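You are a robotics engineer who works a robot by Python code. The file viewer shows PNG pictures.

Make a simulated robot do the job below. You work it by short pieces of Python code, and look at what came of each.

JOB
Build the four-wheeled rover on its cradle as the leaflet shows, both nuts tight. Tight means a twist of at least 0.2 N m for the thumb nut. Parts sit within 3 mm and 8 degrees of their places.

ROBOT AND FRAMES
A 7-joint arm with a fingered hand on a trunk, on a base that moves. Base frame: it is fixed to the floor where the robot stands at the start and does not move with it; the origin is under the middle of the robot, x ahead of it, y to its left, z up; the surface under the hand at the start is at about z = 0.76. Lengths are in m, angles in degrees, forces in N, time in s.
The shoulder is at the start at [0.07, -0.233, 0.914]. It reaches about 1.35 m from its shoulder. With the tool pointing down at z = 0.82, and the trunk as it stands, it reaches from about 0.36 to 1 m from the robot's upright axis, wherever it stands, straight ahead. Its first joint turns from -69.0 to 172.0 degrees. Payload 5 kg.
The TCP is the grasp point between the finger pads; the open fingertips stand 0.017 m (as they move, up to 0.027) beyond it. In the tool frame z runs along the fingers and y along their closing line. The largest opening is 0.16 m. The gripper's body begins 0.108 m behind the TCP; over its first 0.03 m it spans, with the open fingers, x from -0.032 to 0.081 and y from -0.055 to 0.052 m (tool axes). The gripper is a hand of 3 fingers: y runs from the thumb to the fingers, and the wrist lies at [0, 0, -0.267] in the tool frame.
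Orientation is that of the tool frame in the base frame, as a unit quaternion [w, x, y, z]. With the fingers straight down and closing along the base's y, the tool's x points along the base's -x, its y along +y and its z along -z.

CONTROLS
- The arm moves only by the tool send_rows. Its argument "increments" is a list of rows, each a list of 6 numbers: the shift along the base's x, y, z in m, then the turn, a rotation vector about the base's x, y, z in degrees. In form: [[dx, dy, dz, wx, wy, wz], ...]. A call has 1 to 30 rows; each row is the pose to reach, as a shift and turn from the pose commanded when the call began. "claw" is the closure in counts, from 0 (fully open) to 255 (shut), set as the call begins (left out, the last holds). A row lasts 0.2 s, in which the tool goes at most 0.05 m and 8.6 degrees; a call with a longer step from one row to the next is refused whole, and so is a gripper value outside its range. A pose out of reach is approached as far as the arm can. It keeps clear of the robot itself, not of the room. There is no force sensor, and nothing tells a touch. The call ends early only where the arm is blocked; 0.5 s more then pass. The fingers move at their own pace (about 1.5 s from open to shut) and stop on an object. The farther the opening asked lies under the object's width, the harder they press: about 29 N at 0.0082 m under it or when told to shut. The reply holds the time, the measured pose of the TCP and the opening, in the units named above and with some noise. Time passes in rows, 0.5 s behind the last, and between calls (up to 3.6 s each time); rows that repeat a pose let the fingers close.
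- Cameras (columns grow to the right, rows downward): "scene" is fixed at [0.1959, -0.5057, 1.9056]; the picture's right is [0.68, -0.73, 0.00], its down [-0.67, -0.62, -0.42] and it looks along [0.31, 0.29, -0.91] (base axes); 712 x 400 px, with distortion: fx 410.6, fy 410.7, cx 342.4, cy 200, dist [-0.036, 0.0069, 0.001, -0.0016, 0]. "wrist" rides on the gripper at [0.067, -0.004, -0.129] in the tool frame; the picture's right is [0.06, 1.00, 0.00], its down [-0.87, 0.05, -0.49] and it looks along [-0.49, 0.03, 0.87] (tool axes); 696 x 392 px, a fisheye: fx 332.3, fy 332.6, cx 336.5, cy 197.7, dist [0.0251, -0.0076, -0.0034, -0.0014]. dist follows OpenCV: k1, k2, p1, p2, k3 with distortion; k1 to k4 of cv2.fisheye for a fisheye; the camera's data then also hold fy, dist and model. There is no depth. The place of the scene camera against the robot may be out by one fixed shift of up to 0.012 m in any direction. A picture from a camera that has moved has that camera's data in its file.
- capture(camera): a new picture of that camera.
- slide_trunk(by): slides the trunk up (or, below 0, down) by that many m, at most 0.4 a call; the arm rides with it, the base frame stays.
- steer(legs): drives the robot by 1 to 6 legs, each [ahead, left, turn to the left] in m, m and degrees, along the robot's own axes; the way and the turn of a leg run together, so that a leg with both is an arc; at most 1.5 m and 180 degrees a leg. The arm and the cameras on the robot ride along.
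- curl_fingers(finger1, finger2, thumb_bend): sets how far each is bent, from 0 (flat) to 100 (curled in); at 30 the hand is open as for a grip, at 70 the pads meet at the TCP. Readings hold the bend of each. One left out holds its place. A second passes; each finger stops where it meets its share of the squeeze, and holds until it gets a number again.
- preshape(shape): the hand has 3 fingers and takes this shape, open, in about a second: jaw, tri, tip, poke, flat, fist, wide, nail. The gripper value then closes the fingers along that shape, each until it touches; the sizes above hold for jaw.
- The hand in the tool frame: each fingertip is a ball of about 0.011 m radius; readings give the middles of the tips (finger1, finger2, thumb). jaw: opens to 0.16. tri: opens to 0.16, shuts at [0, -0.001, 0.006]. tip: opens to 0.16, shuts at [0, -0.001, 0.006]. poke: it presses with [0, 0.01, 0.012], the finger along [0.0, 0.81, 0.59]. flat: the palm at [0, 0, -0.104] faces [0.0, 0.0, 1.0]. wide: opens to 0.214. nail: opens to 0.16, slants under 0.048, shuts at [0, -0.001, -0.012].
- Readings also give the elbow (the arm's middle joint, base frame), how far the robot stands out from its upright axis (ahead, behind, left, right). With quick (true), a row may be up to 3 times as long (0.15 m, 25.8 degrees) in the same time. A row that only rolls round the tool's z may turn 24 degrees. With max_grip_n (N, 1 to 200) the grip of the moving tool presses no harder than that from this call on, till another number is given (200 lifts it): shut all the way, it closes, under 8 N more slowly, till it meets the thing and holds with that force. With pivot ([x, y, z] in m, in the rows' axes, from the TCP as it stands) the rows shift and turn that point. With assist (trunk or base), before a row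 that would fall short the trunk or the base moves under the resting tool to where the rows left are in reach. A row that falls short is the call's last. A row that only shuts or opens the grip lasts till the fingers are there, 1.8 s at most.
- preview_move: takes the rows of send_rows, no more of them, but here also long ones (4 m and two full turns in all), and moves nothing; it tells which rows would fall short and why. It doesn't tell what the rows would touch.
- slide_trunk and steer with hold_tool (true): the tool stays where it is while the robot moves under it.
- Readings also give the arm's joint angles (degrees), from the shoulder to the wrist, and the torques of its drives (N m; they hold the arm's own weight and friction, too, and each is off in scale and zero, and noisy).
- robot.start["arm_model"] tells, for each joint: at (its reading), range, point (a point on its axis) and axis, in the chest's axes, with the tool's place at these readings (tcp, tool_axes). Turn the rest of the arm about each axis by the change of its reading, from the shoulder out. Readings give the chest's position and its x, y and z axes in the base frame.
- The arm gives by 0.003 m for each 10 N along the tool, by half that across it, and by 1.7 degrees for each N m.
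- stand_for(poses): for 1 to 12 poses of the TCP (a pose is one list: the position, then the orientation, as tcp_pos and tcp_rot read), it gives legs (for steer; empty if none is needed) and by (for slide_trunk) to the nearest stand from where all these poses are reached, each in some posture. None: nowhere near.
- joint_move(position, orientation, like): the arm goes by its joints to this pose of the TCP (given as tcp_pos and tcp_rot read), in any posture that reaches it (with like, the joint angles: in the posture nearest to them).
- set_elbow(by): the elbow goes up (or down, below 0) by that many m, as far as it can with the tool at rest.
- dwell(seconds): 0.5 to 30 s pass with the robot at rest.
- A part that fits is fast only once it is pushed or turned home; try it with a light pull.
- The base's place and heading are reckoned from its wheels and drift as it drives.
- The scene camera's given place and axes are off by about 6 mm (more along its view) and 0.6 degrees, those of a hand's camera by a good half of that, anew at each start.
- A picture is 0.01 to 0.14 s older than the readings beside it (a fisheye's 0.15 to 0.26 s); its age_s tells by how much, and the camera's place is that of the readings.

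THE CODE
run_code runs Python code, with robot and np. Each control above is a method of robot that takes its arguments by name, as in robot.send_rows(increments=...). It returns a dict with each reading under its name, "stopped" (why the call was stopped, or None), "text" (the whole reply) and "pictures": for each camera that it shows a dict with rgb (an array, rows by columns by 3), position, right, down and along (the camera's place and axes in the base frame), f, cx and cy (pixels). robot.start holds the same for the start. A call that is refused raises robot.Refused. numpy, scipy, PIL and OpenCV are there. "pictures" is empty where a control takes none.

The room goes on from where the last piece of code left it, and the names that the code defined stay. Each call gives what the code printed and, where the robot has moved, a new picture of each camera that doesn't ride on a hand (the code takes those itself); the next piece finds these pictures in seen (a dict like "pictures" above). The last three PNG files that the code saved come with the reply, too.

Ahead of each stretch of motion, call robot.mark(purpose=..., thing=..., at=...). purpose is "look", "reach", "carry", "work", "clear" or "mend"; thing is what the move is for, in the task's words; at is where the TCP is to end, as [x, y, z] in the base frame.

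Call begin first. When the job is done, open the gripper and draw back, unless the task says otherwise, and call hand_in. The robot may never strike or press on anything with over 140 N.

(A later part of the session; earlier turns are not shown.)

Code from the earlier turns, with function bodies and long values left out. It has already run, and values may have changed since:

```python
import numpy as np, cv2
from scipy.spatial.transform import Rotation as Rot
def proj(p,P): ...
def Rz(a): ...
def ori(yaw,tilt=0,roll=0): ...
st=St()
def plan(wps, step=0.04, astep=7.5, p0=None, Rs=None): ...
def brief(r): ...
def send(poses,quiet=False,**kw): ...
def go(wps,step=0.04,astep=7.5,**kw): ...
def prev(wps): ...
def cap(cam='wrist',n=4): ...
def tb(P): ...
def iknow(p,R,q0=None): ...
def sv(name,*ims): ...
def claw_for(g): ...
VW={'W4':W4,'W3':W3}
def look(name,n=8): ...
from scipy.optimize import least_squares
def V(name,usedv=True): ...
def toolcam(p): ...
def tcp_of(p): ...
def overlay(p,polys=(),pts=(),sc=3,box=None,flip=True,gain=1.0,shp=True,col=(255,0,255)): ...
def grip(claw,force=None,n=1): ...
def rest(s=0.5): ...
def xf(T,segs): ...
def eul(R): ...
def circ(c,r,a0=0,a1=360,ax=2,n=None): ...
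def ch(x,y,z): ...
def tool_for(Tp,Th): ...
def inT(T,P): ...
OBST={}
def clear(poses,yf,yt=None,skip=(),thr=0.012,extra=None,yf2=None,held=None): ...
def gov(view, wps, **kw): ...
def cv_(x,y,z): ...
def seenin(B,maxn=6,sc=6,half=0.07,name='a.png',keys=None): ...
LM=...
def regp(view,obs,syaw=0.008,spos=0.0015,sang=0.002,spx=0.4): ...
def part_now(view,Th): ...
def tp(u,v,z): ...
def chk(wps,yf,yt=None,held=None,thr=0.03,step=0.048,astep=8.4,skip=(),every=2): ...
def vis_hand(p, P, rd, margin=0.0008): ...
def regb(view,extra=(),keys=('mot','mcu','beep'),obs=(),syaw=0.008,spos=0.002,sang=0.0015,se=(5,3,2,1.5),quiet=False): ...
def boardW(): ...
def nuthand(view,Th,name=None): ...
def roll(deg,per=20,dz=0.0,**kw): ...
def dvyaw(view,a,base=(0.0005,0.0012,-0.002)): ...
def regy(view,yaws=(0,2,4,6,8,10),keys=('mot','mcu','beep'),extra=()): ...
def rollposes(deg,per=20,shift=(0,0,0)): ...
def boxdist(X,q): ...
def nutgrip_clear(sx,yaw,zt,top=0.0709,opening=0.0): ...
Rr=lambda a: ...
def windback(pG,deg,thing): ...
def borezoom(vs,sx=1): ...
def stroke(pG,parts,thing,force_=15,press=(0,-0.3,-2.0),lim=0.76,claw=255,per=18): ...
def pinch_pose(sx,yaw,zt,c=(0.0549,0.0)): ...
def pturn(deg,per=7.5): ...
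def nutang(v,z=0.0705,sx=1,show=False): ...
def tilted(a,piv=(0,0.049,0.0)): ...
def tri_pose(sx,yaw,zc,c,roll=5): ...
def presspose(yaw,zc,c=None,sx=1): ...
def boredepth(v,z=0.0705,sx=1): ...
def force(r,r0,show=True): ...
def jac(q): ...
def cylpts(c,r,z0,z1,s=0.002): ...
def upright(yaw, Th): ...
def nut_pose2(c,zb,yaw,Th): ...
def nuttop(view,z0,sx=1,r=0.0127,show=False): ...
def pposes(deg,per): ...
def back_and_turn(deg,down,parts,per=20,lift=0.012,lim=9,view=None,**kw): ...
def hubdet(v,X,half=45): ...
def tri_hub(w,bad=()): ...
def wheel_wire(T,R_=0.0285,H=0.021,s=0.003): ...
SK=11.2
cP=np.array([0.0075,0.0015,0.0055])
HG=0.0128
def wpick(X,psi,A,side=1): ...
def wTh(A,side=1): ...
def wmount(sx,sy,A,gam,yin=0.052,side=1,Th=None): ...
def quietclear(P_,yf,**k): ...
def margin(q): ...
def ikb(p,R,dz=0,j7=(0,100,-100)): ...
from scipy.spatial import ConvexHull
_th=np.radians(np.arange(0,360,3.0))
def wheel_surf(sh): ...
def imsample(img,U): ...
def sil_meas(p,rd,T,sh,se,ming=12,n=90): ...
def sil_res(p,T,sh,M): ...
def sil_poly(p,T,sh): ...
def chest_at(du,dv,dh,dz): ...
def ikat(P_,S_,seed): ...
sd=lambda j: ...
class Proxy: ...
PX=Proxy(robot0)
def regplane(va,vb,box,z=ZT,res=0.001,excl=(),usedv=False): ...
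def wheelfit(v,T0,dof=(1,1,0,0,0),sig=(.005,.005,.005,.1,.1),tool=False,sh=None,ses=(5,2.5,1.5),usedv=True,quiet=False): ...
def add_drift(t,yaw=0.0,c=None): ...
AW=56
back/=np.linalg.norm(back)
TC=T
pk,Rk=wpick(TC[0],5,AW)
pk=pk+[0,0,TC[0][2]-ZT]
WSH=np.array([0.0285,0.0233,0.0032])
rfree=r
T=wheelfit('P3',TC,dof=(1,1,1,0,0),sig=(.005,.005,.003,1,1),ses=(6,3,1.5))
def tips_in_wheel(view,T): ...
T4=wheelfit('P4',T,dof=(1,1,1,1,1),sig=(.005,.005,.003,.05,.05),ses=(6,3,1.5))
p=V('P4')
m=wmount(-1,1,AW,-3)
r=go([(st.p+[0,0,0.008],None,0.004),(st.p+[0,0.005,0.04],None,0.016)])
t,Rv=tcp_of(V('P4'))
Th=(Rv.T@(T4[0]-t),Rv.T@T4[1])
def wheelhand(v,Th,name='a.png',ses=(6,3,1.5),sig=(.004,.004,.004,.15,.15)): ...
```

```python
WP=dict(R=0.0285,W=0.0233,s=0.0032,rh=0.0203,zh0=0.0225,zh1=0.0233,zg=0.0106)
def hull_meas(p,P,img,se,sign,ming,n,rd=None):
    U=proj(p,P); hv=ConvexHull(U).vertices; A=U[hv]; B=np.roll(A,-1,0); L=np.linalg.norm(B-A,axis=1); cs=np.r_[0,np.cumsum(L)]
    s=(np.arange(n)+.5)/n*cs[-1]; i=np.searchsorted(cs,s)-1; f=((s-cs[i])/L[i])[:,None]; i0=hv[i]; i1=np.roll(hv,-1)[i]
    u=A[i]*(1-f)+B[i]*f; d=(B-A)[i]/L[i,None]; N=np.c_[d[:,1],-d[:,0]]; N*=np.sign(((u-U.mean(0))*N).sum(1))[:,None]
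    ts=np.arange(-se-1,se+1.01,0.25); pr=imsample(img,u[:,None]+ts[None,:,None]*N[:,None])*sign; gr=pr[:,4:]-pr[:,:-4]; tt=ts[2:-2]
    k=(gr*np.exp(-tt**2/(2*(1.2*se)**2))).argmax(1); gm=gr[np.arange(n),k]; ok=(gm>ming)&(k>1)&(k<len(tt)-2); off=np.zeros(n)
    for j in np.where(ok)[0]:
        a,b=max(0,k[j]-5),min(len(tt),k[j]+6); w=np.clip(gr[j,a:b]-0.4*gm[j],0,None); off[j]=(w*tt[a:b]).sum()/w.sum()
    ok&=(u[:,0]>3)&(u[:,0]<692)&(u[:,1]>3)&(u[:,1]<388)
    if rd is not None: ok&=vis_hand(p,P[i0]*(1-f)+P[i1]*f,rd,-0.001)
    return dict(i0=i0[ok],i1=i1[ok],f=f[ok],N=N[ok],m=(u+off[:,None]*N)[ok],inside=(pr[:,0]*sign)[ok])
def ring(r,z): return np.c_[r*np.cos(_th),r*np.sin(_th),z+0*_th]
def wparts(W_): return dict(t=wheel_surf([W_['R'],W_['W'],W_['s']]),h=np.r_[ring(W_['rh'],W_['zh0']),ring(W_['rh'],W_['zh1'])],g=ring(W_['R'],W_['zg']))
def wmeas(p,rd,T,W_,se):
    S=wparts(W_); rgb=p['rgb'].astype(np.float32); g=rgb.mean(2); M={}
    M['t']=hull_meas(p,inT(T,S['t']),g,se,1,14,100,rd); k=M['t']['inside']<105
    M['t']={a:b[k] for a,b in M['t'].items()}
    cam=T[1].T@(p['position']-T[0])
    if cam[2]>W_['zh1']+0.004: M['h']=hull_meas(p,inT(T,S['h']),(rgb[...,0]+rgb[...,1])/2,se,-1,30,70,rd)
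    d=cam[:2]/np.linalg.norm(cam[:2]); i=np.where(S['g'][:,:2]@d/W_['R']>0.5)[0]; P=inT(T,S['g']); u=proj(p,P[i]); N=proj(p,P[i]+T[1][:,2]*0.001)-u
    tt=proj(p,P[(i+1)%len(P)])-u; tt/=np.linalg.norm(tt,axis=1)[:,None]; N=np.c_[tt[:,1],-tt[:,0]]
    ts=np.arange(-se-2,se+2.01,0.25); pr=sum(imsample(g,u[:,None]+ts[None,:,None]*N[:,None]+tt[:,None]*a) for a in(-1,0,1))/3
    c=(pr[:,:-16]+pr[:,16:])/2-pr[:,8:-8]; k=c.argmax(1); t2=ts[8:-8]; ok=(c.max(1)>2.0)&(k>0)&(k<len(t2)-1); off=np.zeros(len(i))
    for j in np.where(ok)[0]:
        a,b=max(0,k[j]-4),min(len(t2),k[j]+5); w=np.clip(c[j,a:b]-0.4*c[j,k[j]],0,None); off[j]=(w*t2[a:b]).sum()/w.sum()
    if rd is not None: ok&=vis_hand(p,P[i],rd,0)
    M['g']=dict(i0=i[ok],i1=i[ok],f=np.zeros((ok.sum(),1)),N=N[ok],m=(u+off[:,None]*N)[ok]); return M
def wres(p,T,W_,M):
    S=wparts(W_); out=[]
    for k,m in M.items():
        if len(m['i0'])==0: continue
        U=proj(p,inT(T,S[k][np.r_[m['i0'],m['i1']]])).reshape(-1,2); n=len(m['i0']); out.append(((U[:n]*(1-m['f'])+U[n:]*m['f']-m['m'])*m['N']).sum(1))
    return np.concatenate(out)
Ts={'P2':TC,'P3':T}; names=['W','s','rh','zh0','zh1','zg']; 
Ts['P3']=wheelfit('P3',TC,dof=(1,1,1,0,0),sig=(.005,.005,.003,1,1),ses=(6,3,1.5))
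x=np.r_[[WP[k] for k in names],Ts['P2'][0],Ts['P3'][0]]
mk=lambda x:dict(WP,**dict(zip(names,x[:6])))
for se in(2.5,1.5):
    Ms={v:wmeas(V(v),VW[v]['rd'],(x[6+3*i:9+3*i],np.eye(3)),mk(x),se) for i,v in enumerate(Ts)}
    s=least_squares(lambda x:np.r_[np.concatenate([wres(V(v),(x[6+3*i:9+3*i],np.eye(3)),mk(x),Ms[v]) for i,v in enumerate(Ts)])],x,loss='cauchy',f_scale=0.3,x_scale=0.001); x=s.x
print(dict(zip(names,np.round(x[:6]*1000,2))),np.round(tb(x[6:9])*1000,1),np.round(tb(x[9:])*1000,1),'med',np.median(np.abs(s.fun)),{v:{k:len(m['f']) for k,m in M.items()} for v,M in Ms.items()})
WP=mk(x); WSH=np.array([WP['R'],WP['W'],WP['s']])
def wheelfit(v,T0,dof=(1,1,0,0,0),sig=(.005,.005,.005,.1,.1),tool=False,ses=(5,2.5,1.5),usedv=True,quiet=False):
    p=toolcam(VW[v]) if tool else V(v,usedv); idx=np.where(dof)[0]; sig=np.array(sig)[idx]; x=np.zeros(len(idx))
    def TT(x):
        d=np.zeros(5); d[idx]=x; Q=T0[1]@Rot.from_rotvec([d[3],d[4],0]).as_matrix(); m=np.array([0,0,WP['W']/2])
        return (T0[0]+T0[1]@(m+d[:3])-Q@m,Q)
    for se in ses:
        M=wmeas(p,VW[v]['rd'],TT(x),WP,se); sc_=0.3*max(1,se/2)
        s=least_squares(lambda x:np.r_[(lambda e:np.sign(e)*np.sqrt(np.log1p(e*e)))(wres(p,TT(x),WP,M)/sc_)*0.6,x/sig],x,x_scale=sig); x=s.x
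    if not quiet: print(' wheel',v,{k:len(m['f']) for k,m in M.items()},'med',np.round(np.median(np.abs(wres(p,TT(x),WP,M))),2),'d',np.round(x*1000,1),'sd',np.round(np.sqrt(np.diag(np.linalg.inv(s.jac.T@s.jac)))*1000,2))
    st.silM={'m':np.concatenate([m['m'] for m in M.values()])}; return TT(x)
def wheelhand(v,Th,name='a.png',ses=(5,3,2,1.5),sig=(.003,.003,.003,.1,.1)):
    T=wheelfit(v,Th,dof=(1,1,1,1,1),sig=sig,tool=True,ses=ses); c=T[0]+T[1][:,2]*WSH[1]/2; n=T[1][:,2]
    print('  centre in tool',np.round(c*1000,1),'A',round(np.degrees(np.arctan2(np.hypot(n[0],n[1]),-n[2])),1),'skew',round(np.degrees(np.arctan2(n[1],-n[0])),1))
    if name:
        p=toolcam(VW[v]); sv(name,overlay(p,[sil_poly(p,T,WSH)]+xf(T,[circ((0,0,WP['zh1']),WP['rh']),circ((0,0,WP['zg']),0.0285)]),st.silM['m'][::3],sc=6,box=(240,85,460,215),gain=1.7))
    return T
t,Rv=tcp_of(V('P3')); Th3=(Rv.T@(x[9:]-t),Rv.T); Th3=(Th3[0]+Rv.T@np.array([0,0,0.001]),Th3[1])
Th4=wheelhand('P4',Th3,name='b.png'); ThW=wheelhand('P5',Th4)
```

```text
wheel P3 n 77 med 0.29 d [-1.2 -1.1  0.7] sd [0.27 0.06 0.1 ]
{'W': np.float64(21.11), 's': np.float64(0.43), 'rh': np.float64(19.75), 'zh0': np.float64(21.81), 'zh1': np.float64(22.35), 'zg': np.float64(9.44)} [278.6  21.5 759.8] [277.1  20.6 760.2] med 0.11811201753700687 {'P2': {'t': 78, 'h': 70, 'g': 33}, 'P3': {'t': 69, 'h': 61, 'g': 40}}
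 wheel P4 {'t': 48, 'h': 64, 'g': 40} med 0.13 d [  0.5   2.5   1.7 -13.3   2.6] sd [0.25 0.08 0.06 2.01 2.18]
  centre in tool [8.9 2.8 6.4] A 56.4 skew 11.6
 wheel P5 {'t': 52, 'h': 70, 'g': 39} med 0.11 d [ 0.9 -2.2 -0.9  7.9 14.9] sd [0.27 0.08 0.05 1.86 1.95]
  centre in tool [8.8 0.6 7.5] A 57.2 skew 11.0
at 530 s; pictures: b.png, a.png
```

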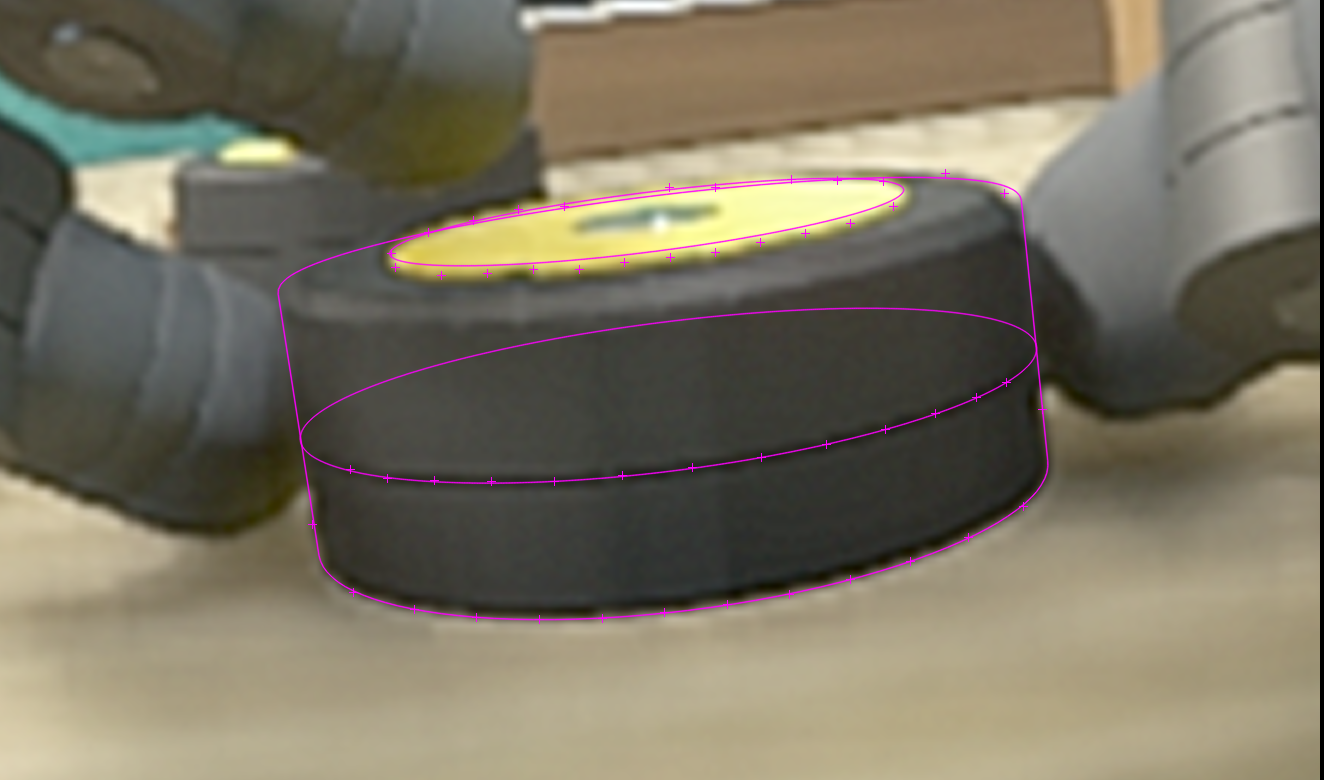

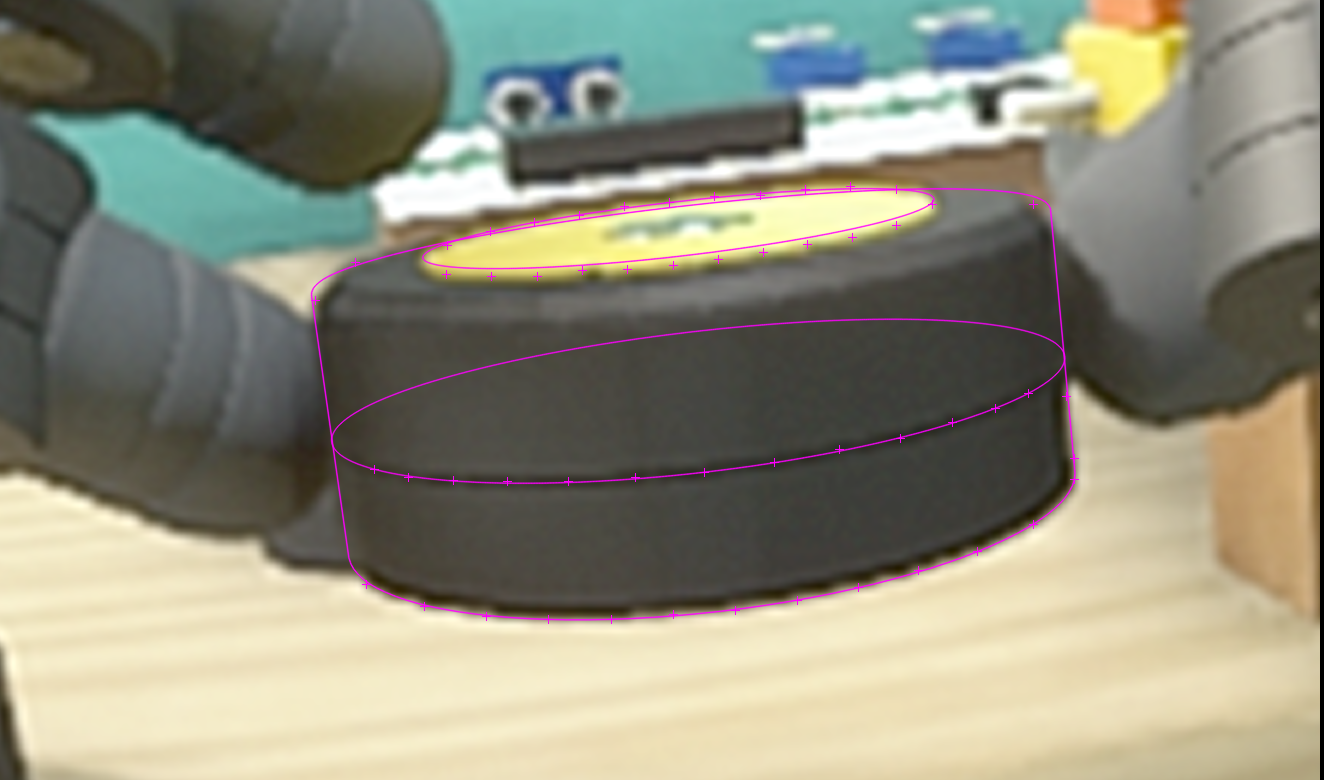

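```python
import inspect
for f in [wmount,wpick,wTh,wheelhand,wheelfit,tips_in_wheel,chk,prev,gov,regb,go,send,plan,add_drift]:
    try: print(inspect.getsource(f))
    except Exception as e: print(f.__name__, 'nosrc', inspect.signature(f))
print(st.p, tb(st.p), eul(st.R))
print(ThW)
print(brief(st.last))
print(OBST.keys())
```

```text
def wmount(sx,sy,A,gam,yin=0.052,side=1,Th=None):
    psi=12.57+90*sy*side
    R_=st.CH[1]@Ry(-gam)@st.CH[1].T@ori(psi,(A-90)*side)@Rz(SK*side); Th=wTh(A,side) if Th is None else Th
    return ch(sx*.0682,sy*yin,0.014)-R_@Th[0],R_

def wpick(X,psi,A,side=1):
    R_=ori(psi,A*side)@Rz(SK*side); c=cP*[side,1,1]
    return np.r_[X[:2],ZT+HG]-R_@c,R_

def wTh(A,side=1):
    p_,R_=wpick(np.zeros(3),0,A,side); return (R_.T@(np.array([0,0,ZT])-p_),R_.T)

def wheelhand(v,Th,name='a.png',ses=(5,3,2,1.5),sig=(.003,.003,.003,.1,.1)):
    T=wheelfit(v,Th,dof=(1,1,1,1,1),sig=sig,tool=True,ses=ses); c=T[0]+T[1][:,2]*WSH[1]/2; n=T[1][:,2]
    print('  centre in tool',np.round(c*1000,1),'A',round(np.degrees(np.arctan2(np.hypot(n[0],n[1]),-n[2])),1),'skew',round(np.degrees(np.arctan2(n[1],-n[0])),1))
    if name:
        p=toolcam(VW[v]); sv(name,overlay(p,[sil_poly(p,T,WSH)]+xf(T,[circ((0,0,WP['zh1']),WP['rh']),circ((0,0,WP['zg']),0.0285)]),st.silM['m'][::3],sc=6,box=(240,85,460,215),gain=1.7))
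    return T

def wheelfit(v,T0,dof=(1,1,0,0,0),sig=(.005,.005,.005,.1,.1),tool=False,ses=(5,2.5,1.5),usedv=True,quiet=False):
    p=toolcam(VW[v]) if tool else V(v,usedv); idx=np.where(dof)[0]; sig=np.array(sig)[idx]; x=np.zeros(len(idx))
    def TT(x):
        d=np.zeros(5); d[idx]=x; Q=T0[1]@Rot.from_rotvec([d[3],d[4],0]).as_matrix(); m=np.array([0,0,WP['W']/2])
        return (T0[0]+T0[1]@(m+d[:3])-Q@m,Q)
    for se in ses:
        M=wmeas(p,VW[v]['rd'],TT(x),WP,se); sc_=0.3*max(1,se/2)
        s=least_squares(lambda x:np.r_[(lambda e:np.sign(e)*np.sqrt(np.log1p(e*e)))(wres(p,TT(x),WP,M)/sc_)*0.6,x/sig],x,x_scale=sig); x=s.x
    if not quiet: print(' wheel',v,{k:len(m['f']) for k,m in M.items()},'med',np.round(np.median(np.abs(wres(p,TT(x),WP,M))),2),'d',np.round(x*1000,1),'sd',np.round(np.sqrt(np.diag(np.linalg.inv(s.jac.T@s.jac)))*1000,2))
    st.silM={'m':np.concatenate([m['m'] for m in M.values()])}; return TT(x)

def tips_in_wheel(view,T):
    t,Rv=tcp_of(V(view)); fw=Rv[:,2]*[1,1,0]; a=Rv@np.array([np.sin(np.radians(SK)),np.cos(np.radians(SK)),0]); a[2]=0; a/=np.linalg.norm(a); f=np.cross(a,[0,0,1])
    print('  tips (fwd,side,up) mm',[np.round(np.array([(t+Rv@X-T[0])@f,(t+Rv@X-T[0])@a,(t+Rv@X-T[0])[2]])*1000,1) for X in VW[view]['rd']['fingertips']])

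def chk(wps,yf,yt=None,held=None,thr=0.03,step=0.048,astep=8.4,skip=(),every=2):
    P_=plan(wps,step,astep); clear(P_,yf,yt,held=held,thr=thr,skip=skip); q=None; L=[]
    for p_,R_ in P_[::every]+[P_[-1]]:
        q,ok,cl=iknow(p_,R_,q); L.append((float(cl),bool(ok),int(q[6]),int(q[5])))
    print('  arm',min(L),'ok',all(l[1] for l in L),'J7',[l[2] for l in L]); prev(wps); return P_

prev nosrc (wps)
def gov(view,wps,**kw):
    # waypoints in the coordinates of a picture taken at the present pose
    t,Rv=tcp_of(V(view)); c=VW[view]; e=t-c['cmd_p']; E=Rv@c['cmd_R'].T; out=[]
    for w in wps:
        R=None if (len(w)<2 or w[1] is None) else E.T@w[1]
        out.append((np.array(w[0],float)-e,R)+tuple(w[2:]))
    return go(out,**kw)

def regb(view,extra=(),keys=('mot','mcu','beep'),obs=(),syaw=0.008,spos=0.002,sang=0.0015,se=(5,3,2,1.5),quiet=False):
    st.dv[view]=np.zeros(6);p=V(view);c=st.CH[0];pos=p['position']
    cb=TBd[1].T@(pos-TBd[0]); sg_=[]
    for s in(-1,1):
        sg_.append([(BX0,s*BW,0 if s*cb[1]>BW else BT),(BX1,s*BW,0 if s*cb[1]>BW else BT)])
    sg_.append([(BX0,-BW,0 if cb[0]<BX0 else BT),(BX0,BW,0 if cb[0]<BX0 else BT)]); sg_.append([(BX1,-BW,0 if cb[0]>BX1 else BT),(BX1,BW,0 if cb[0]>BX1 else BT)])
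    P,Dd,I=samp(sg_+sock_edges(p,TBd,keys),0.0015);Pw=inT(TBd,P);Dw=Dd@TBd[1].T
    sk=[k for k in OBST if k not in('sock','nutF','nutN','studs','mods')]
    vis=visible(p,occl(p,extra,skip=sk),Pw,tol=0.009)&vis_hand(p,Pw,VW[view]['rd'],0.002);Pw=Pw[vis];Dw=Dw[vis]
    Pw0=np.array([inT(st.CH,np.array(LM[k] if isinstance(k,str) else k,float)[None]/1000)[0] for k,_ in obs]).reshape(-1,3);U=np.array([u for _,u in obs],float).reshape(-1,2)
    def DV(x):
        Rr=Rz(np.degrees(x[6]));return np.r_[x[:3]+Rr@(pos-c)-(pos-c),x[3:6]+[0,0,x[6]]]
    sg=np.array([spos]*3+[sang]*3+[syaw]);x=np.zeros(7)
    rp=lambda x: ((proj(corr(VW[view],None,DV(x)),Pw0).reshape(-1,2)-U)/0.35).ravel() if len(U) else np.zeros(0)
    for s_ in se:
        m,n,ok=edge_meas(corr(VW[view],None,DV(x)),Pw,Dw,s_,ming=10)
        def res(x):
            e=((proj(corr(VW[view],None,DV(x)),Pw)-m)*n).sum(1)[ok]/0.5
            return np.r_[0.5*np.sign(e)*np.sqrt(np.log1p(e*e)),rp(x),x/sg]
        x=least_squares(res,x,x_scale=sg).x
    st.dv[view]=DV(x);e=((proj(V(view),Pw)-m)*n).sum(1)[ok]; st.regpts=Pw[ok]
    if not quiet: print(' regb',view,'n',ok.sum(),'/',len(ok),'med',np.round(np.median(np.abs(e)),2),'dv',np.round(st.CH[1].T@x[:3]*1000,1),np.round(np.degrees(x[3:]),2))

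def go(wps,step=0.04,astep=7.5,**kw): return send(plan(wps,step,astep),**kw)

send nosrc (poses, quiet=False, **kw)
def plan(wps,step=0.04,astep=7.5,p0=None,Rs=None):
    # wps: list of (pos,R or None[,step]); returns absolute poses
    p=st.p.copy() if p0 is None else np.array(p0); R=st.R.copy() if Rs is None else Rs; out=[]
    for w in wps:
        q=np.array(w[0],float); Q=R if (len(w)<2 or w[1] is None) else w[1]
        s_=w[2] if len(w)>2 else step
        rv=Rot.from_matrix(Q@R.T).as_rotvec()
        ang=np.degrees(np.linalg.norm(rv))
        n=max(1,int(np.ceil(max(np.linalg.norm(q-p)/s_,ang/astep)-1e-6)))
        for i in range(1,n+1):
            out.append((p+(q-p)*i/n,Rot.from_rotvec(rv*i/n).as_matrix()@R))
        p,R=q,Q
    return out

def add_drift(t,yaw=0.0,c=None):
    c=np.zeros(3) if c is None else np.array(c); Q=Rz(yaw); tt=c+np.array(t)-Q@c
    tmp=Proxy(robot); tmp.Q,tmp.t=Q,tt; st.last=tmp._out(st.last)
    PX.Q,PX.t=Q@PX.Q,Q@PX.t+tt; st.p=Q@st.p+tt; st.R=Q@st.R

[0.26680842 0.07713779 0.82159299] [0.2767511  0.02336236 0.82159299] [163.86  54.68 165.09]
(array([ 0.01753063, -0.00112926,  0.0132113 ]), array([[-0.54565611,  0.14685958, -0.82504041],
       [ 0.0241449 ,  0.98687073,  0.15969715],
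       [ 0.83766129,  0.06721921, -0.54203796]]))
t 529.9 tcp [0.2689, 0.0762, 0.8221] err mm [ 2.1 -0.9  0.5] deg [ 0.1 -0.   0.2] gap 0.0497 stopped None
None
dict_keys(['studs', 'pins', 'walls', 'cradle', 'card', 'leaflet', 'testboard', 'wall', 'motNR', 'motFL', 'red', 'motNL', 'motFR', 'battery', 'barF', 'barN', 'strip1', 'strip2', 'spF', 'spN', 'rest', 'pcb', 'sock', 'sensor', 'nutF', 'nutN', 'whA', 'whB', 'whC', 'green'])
at 530 s; pictures: none, as the robot has not moved
```

```python
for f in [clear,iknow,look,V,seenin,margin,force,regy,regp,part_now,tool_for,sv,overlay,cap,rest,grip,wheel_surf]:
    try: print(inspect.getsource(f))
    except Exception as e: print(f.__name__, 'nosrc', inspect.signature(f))
print(WP,WSH,HG,cP)
print(st.last['joint_angles'] if 'joint_angles' in st.last else st.last.keys())
c=cap('scene',1); sv('a.png',c['rgb'])
```

```text
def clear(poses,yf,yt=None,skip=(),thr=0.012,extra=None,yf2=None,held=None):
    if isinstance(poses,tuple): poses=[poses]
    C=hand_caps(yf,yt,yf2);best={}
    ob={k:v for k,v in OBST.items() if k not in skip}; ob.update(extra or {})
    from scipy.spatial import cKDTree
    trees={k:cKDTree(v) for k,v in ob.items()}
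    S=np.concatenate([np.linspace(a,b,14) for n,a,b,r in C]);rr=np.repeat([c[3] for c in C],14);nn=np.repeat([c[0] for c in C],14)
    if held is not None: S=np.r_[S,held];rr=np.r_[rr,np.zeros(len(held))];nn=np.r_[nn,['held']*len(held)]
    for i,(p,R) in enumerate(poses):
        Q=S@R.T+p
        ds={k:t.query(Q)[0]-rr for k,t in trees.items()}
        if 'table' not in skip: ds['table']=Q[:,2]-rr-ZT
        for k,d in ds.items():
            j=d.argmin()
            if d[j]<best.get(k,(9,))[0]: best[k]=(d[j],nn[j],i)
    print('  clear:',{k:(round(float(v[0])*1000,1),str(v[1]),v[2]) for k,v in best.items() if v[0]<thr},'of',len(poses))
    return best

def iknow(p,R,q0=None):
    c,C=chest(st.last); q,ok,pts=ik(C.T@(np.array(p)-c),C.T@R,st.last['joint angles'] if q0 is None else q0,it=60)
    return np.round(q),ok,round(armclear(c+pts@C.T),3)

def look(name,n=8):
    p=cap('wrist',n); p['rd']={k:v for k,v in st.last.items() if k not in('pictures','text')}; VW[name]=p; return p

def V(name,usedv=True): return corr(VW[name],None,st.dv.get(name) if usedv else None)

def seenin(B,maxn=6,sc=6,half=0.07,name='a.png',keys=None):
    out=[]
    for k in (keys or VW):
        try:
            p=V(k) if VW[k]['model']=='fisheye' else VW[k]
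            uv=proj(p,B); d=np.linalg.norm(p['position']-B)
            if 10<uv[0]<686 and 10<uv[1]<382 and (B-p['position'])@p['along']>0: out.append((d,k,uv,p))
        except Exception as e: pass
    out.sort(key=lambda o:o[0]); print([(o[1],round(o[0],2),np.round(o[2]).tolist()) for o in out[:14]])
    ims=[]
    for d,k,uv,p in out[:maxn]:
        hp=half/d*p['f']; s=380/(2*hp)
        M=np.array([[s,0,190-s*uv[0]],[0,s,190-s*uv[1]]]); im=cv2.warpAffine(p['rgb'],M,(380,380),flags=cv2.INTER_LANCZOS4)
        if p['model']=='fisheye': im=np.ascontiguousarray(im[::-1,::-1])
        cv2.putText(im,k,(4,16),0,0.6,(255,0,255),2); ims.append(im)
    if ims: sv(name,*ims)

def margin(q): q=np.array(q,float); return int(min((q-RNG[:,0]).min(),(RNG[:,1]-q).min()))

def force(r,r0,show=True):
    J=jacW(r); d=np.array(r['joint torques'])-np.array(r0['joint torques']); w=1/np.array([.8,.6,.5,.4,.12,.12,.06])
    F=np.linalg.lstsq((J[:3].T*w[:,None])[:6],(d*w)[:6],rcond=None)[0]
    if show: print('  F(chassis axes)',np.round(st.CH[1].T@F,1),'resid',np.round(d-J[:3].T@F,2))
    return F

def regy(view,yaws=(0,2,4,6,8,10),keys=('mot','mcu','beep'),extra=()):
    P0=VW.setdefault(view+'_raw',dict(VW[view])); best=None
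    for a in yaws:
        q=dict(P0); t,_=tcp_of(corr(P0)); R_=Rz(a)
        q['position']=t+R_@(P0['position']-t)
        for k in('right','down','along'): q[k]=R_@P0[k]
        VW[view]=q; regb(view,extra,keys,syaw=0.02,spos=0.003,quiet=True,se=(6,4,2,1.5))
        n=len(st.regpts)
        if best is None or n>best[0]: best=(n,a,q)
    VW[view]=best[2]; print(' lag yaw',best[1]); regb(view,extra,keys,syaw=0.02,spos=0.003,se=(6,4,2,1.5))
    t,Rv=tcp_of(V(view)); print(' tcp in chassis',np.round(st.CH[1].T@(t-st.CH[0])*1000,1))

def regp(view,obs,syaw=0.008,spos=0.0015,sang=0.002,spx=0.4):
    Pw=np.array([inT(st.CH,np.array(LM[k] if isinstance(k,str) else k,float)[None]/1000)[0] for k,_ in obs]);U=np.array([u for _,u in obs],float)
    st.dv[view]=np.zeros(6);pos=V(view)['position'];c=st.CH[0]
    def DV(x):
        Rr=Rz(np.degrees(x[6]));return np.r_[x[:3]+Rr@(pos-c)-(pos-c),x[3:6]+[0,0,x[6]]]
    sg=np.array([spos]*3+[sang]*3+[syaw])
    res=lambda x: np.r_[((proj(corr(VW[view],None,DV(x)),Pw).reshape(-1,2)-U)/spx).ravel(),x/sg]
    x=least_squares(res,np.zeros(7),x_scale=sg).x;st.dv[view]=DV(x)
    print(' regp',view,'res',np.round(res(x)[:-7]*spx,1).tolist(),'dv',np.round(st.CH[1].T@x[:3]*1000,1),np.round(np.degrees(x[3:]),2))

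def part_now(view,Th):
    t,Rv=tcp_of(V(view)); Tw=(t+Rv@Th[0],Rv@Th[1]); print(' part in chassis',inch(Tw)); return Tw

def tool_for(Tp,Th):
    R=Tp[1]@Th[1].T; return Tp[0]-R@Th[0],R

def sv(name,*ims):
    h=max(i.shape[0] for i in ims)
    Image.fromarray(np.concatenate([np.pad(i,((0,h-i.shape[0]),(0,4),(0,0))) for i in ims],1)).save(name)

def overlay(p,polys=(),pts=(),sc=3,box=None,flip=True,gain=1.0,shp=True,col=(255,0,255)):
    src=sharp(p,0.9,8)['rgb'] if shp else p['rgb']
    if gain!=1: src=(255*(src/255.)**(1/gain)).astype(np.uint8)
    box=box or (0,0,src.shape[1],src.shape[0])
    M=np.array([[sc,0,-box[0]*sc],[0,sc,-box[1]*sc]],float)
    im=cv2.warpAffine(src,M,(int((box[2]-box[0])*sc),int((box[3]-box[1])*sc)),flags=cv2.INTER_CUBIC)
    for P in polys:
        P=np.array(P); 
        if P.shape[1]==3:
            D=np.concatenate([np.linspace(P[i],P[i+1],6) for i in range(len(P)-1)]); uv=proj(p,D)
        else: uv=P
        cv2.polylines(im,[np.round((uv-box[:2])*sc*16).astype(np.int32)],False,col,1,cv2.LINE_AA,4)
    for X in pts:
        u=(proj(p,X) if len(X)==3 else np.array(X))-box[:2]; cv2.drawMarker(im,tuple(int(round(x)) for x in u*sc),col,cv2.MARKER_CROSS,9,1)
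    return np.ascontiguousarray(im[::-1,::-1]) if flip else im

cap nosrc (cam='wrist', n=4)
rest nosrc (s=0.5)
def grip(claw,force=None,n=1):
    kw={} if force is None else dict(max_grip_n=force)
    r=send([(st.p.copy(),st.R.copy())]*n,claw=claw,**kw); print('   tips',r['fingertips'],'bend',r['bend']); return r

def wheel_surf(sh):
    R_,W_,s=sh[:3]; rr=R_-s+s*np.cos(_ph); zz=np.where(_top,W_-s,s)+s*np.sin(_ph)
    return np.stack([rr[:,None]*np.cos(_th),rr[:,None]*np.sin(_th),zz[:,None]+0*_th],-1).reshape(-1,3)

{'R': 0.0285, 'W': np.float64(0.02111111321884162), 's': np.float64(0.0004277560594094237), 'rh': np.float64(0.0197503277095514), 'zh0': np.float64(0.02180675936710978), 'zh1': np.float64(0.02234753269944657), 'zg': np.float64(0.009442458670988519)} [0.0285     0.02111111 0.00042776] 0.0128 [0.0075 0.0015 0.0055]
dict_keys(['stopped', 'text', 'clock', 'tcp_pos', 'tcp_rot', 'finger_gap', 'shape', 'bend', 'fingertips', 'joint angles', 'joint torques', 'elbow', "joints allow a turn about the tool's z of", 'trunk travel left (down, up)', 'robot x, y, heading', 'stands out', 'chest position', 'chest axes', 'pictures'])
at 530 s; pictures: a.png
```

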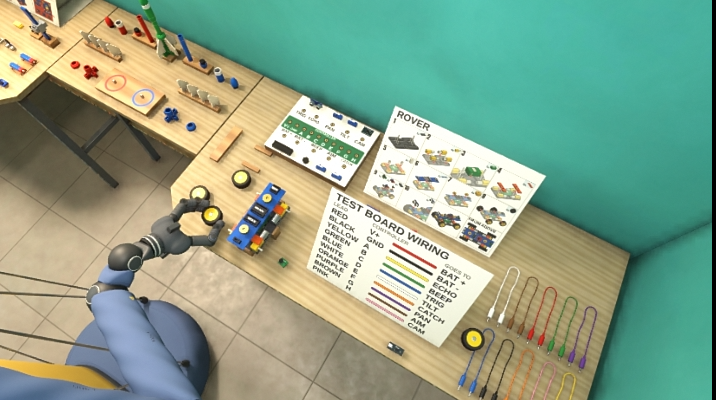

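```python
def wmx(sx,sy,A,gam,yin,Th,side=1,dx=0,dz=0):
    _,R_=wmount(sx,sy,A,gam,yin,side)
    n=R_@Th[1][:,2]; m=st.CH[1][:,1]*sy; ax=np.cross(n,m); R_=Rot.from_rotvec(ax/np.linalg.norm(ax)*np.arcsin(np.linalg.norm(ax))).as_matrix()@R_
    return ch(sx*.0682+dx,sy*yin,0.014+dz)-R_@Th[0],R_
OBST.pop('whC',None)
heldW=inT(ThW,wheel_surf(WSH)[::5])
print(st.last['joint angles'])
pm,Rm=wmx(-1,1,57,-3,0.066,ThW); print(cv_(pm) if False else st.CH[1].T@(pm-st.CH[0])*1000, tb(pm), eul(Rm))
p80,_=wmx(-1,1,57,-3,0.082,ThW)
yf=0.0345
wps=[(st.p+[0,0,0.025],st.R),(tp(0.27,0.03,0.87),ori(50,15)@Rz(SK)),(p80+[0,0,0.02],Rm),(p80,Rm),(pm,Rm)]
P_=chk(wps,yf,yf,held=heldW)
print(len(P_))
for k in range(0,len(P_),2):
    p_,R_=P_[k]; print(k,np.round(tb(p_),3),np.round(eul(R_)))
```

```text
[10.2, 41.8, -80.7, 113.6, 72.3, -47.5, -54.5]
[-65.89716223  87.80483972  15.54349581] [ 0.27174971 -0.01835927  0.81621932] [-176.33  -32.75  -88.61]
  clear: {'walls': (16.0, 'held', 19), 'cradle': (18.9, 'thtip', 19), 'motNL': (20.1, 'held', 19), 'barN': (19.6, 'held', 19), 'table': (26.2, 'held', 18)} of 20
  arm (0.201, True, -65, -42) ok True J7 [-65, -56, -26, 8, 24, 28, 27, 23, 18, 14, 13]
every row is in reach
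fingertips at the last pose, as now bent (base frame): [[0.238, 0.013, 0.816], [0.241, 0.039, 0.801], [0.311, 0.031, 0.814]]
20
0 [0.277 0.023 0.847] [164.  55. 165.]
2 [0.275 0.025 0.852] [ 173.   46. -177.]
4 [0.273 0.027 0.858] [ 177.   36. -163.]
6 [0.272 0.028 0.864] [ 178.   25. -152.]
8 [0.27 0.03 0.87] [ 177.   15. -142.]
10 [0.27  0.023 0.862] [-178.    5. -129.]
12 [0.271 0.016 0.855] [-174.   -6. -118.]
14 [0.271 0.008 0.847] [-173.  -16. -107.]
16 [0.271 0.001 0.84 ] [-175.  -27.  -95.]
18 [ 0.271 -0.002  0.816] [-176.  -33.  -89.]
at 530 s; pictures: scene
```

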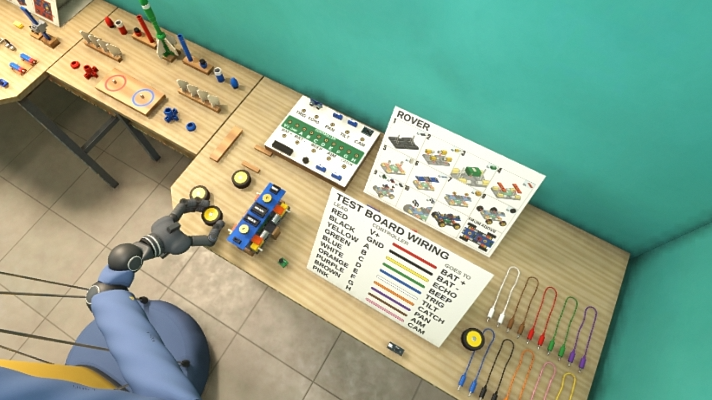

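```python
pm,Rm=wmx(-1,1,57,-3,0.068,ThW)
wps=[(tp(0.274,0.028,0.86),ori(35,30)@Rz(SK)),(tp(0.27,0.02,0.862),ori(65,0)@Rz(SK)),(p80+[0,0,0.012],Rm),(pm,Rm,0.012)]
P_=chk(wps,yf,yf,held=heldW)
```

```text
clear: {'walls': (18.0, 'held', 18), 'cradle': (20.4, 'thtip', 18), 'motNL': (22.1, 'held', 18), 'barN': (21.6, 'held', 18), 'pcb': (24.6, 'thprox', 1), 'table': (26.2, 'held', 18)} of 19
  arm (0.255, True, -52, -51) ok True J7 [-52, -27, 4, 18, 26, 26, 24, 20, 15, 13, 13]
every row is in reach
fingertips at the last pose, as now bent (base frame): [[0.237, 0.015, 0.816], [0.241, 0.041, 0.801], [0.311, 0.033, 0.814]]
at 530 s; pictures: scene
```

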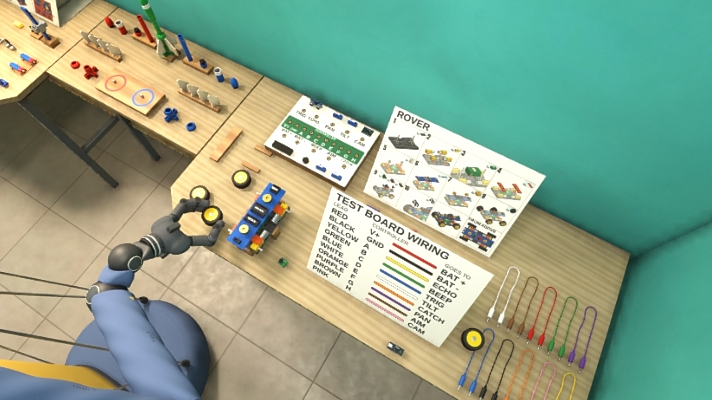

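```python
PX.mark(purpose='carry',thing='wheel, to the left front shaft',at=pm.tolist())
r=send(P_); rest(); print(brief(st.last)); look('WC1'); sv('a.png',overlay(V('WC1'),sc=2,gain=1.4))
```

```text
t 535.1 tcp [0.2716, 0.0363, 0.816] err mm [ 2.  -0.9 -0.2] deg [-0.   0.1 -0.1] gap 0.0491 stopped None
t 535.6 tcp [0.2715, 0.0363, 0.816] err mm [ 1.9 -0.9 -0.2] deg [-0.   0.1 -0.1] gap 0.0492 stopped None
None
at 536 s; pictures: scene, a.png
```

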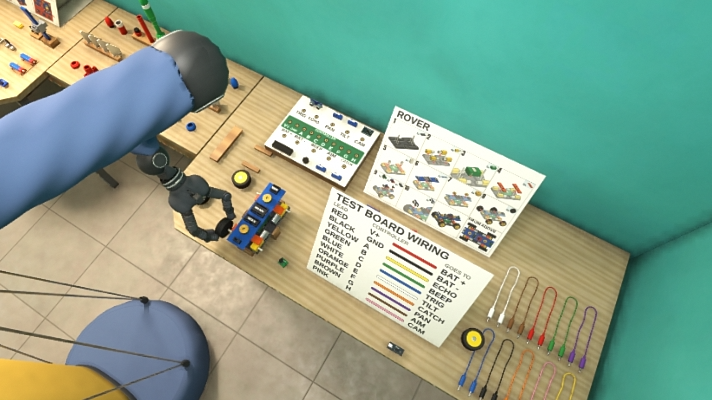

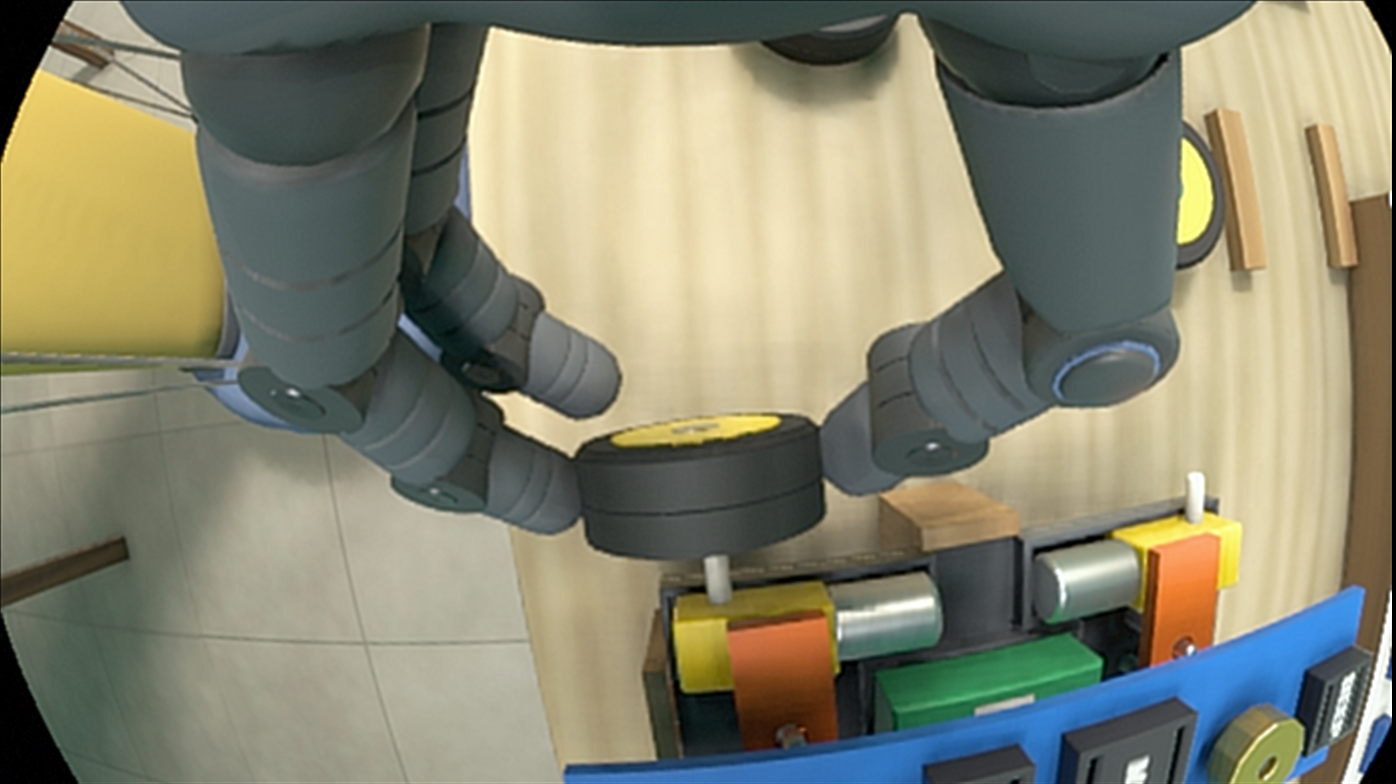

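```python
ThW1=wheelhand('WC1',ThW,name='b.png')
t,Rv=tcp_of(V('WC1',False))
regb('WC1',xf((t,Rv),[inT(ThW1,wheel_surf(WSH))]),spos=0.003)
Tw=part_now('WC1',ThW1); print(np.round(st.CH[1].T@Tw[1][:,2],3))
def shaft(sx,sy,y0=0.044,y1=0.060,r=0.0027,x=0.0682,z=0.014):
    th=np.linspace(0,2*np.pi,17)
    o=[np.array([ch(sx*x+r*np.cos(a),sy*y,z+r*np.sin(a)) for a in th]) for y in (y0,y1)]
    return o+[np.array([ch(sx*x+s*r,sy*y0,z),ch(sx*x+s*r,sy*y1,z)]) for s in(-1,1)]
p=V('WC1')
sv('a.png',overlay(p,shaft(-1,1)+shaft(1,1)+boardW()+xf(Tw,[circ((0,0,0),0.0027),circ((0,0,0),0.0285)]),sc=4,box=(0,0,420,200),gain=1.4))
print(LM)
```

```text
wheel WC1 {'t': 48, 'h': 50, 'g': 40} med 0.15 d [ 0.4  0.7  0.1 -1.2 -5.1] sd [0.27 0.07 0.07 1.99 2.61]
  centre in tool [8.6 1.2 7.8] A 56.9 skew 11.1
 regb WC1 n 192 / 251 med 0.23 dv [-1.6 -0.1 -0.2] [ 0.01 -0.    0.02  0.67]
 part in chassis (array([-68.8,  66. ,  12.6]), array([-82.62,  88.35,   8.09]))
[-0.012  1.     0.004]
{'studF': (54, 0, 68.5), 'studN': (-54, 0, 68.5), 'pinFR': (54, -16, 34.5), 'pinFL': (54, 16, 34.5), 'pinNR': (-54, -16, 34.5), 'pinNL': (-54, 16, 34.5)}
at 536 s; pictures: b.png, a.png
```

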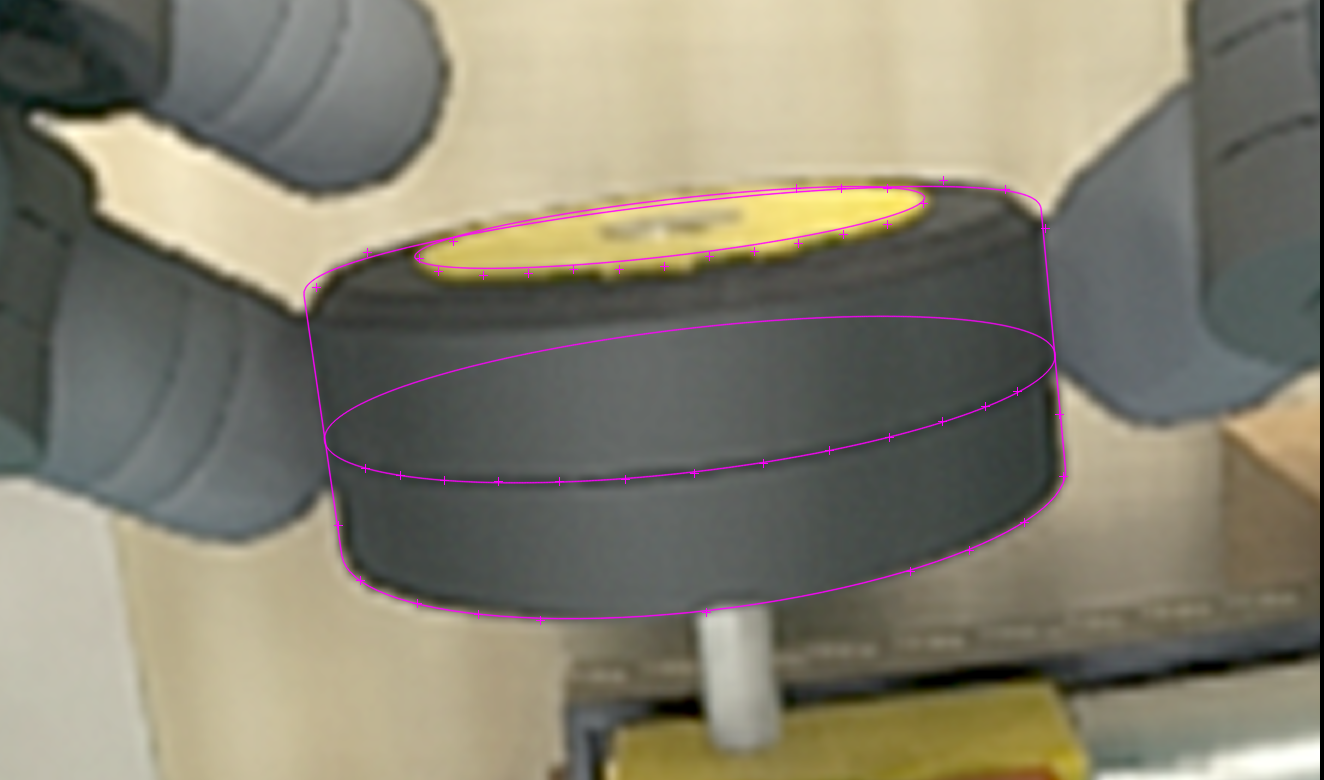

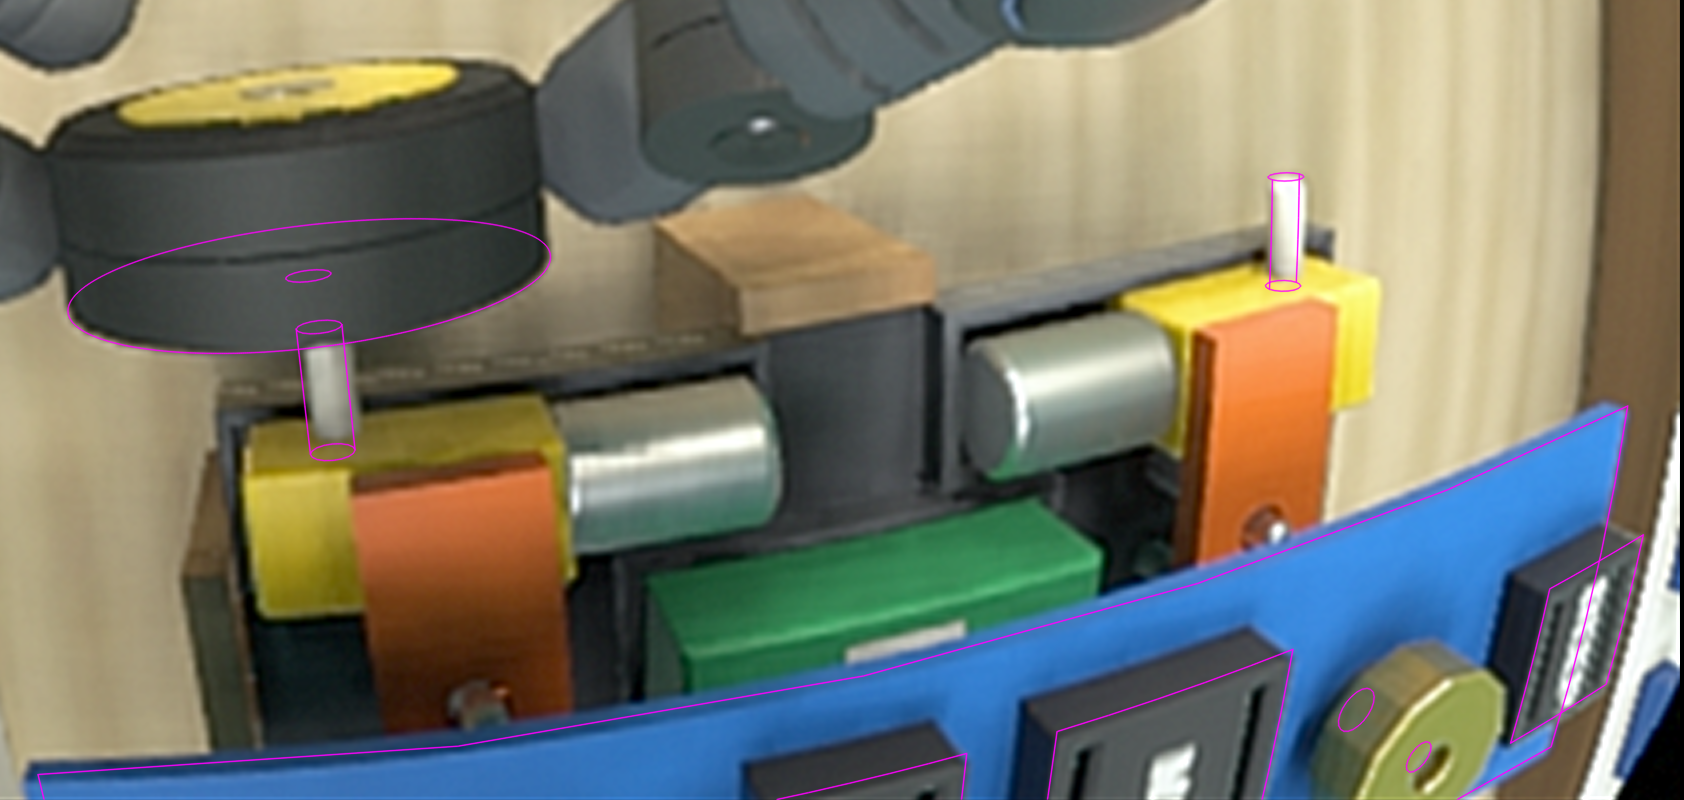

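```python
B=ch(-.0682,.058,.014)
out=[]
for k in VW:
    try:
        if VW[k]['model']!='fisheye': continue
        p=V(k); uv=proj(p,B); d=B-p['position']; L=np.linalg.norm(d); dc=st.CH[1].T@d/L
        if 10<uv[0]<686 and 10<uv[1]<382 and d@p['along']>0 and k in st.dv: out.append((k,round(L,2),np.round(dc,2).tolist(),np.round(uv).tolist()))
    except Exception as e: pass
print([o for o in out if abs(o[2][2])<0.8])
print(list(VW.keys())[-40:])
```

```text
[('B4', np.float64(0.22), [-0.57, 0.4, -0.72], [528.0, 202.0]), ('B5', np.float64(0.21), [-0.58, 0.41, -0.7], [532.0, 210.0]), ('B6', np.float64(0.23), [-0.53, 0.38, -0.76], [512.0, 189.0]), ('D4', np.float64(0.26), [-0.49, 0.64, -0.6], [489.0, 287.0]), ('P2', np.float64(0.18), [0.87, -0.5, -0.07], [227.0, 210.0]), ('G5', np.float64(0.19), [-0.61, -0.06, -0.79], [99.0, 54.0]), ('G6', np.float64(0.19), [-0.61, -0.06, -0.79], [98.0, 53.0]), ('L4', np.float64(0.27), [-0.62, 0.01, -0.79], [176.0, 186.0]), ('M0', np.float64(0.26), [-0.63, 0.02, -0.78], [173.0, 189.0]), ('M1', np.float64(0.26), [-0.63, 0.02, -0.77], [172.0, 190.0]), ('M2', np.float64(0.26), [-0.64, 0.02, -0.77], [172.0, 193.0]), ('M3', np.float64(0.26), [-0.64, 0.02, -0.77], [173.0, 191.0]), ('M4', np.float64(0.28), [-0.54, 0.42, -0.73], [452.0, 245.0]), ('M6', np.float64(0.28), [-0.67, 0.09, -0.74], [213.0, 237.0]), ('M7', np.float64(0.26), [-0.42, 0.48, -0.77], [519.0, 167.0]), ('M11', np.float64(0.25), [-0.61, 0.03, -0.79], [146.0, 144.0]), ('M26', np.float64(0.29), [-0.58, 0.38, -0.73], [418.0, 261.0]), ('M27', np.float64(0.26), [-0.46, 0.48, -0.75], [515.0, 192.0])]
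['N5', 'N6', 'N6_raw', 'N7', 'N7_raw', 'N8', 'N8_raw', 'N9', 'N9_raw', 'N10', 'N11', 'N10_raw', 'N11_raw', 'N12', 'N13', 'N12_raw', 'N13_raw', 'N14', 'N15', 'N14_raw', 'N15_raw', 'N16', 'N17', 'N16_raw', 'N17_raw', 'N18', 'N18_raw', 'N19', 'N19_raw', 'N20', 'N20_raw', 'N21', 'N21_raw', 'N22', 'N22_raw', 'P0', 'P3', 'P4', 'P5', 'WC1']
at 536 s; pictures: none, as the robot has not moved
```

```python
p=V('P2'); print(st.dv['P2'])
sv('a.png',overlay(p,shaft(-1,1)+shaft(1,1)+boardW(),sc=6,box=(130,130,370,260),gain=1.4))
sv('b.png',overlay(p,[],sc=6,box=(130,130,370,260),gain=1.4))
```

```text
[ 8.44786570e-05  3.39334796e-04 -3.15462692e-04 -7.52417783e-05
  6.76845473e-05  4.38976954e-03]
at 536 s; pictures: a.png, b.png
```

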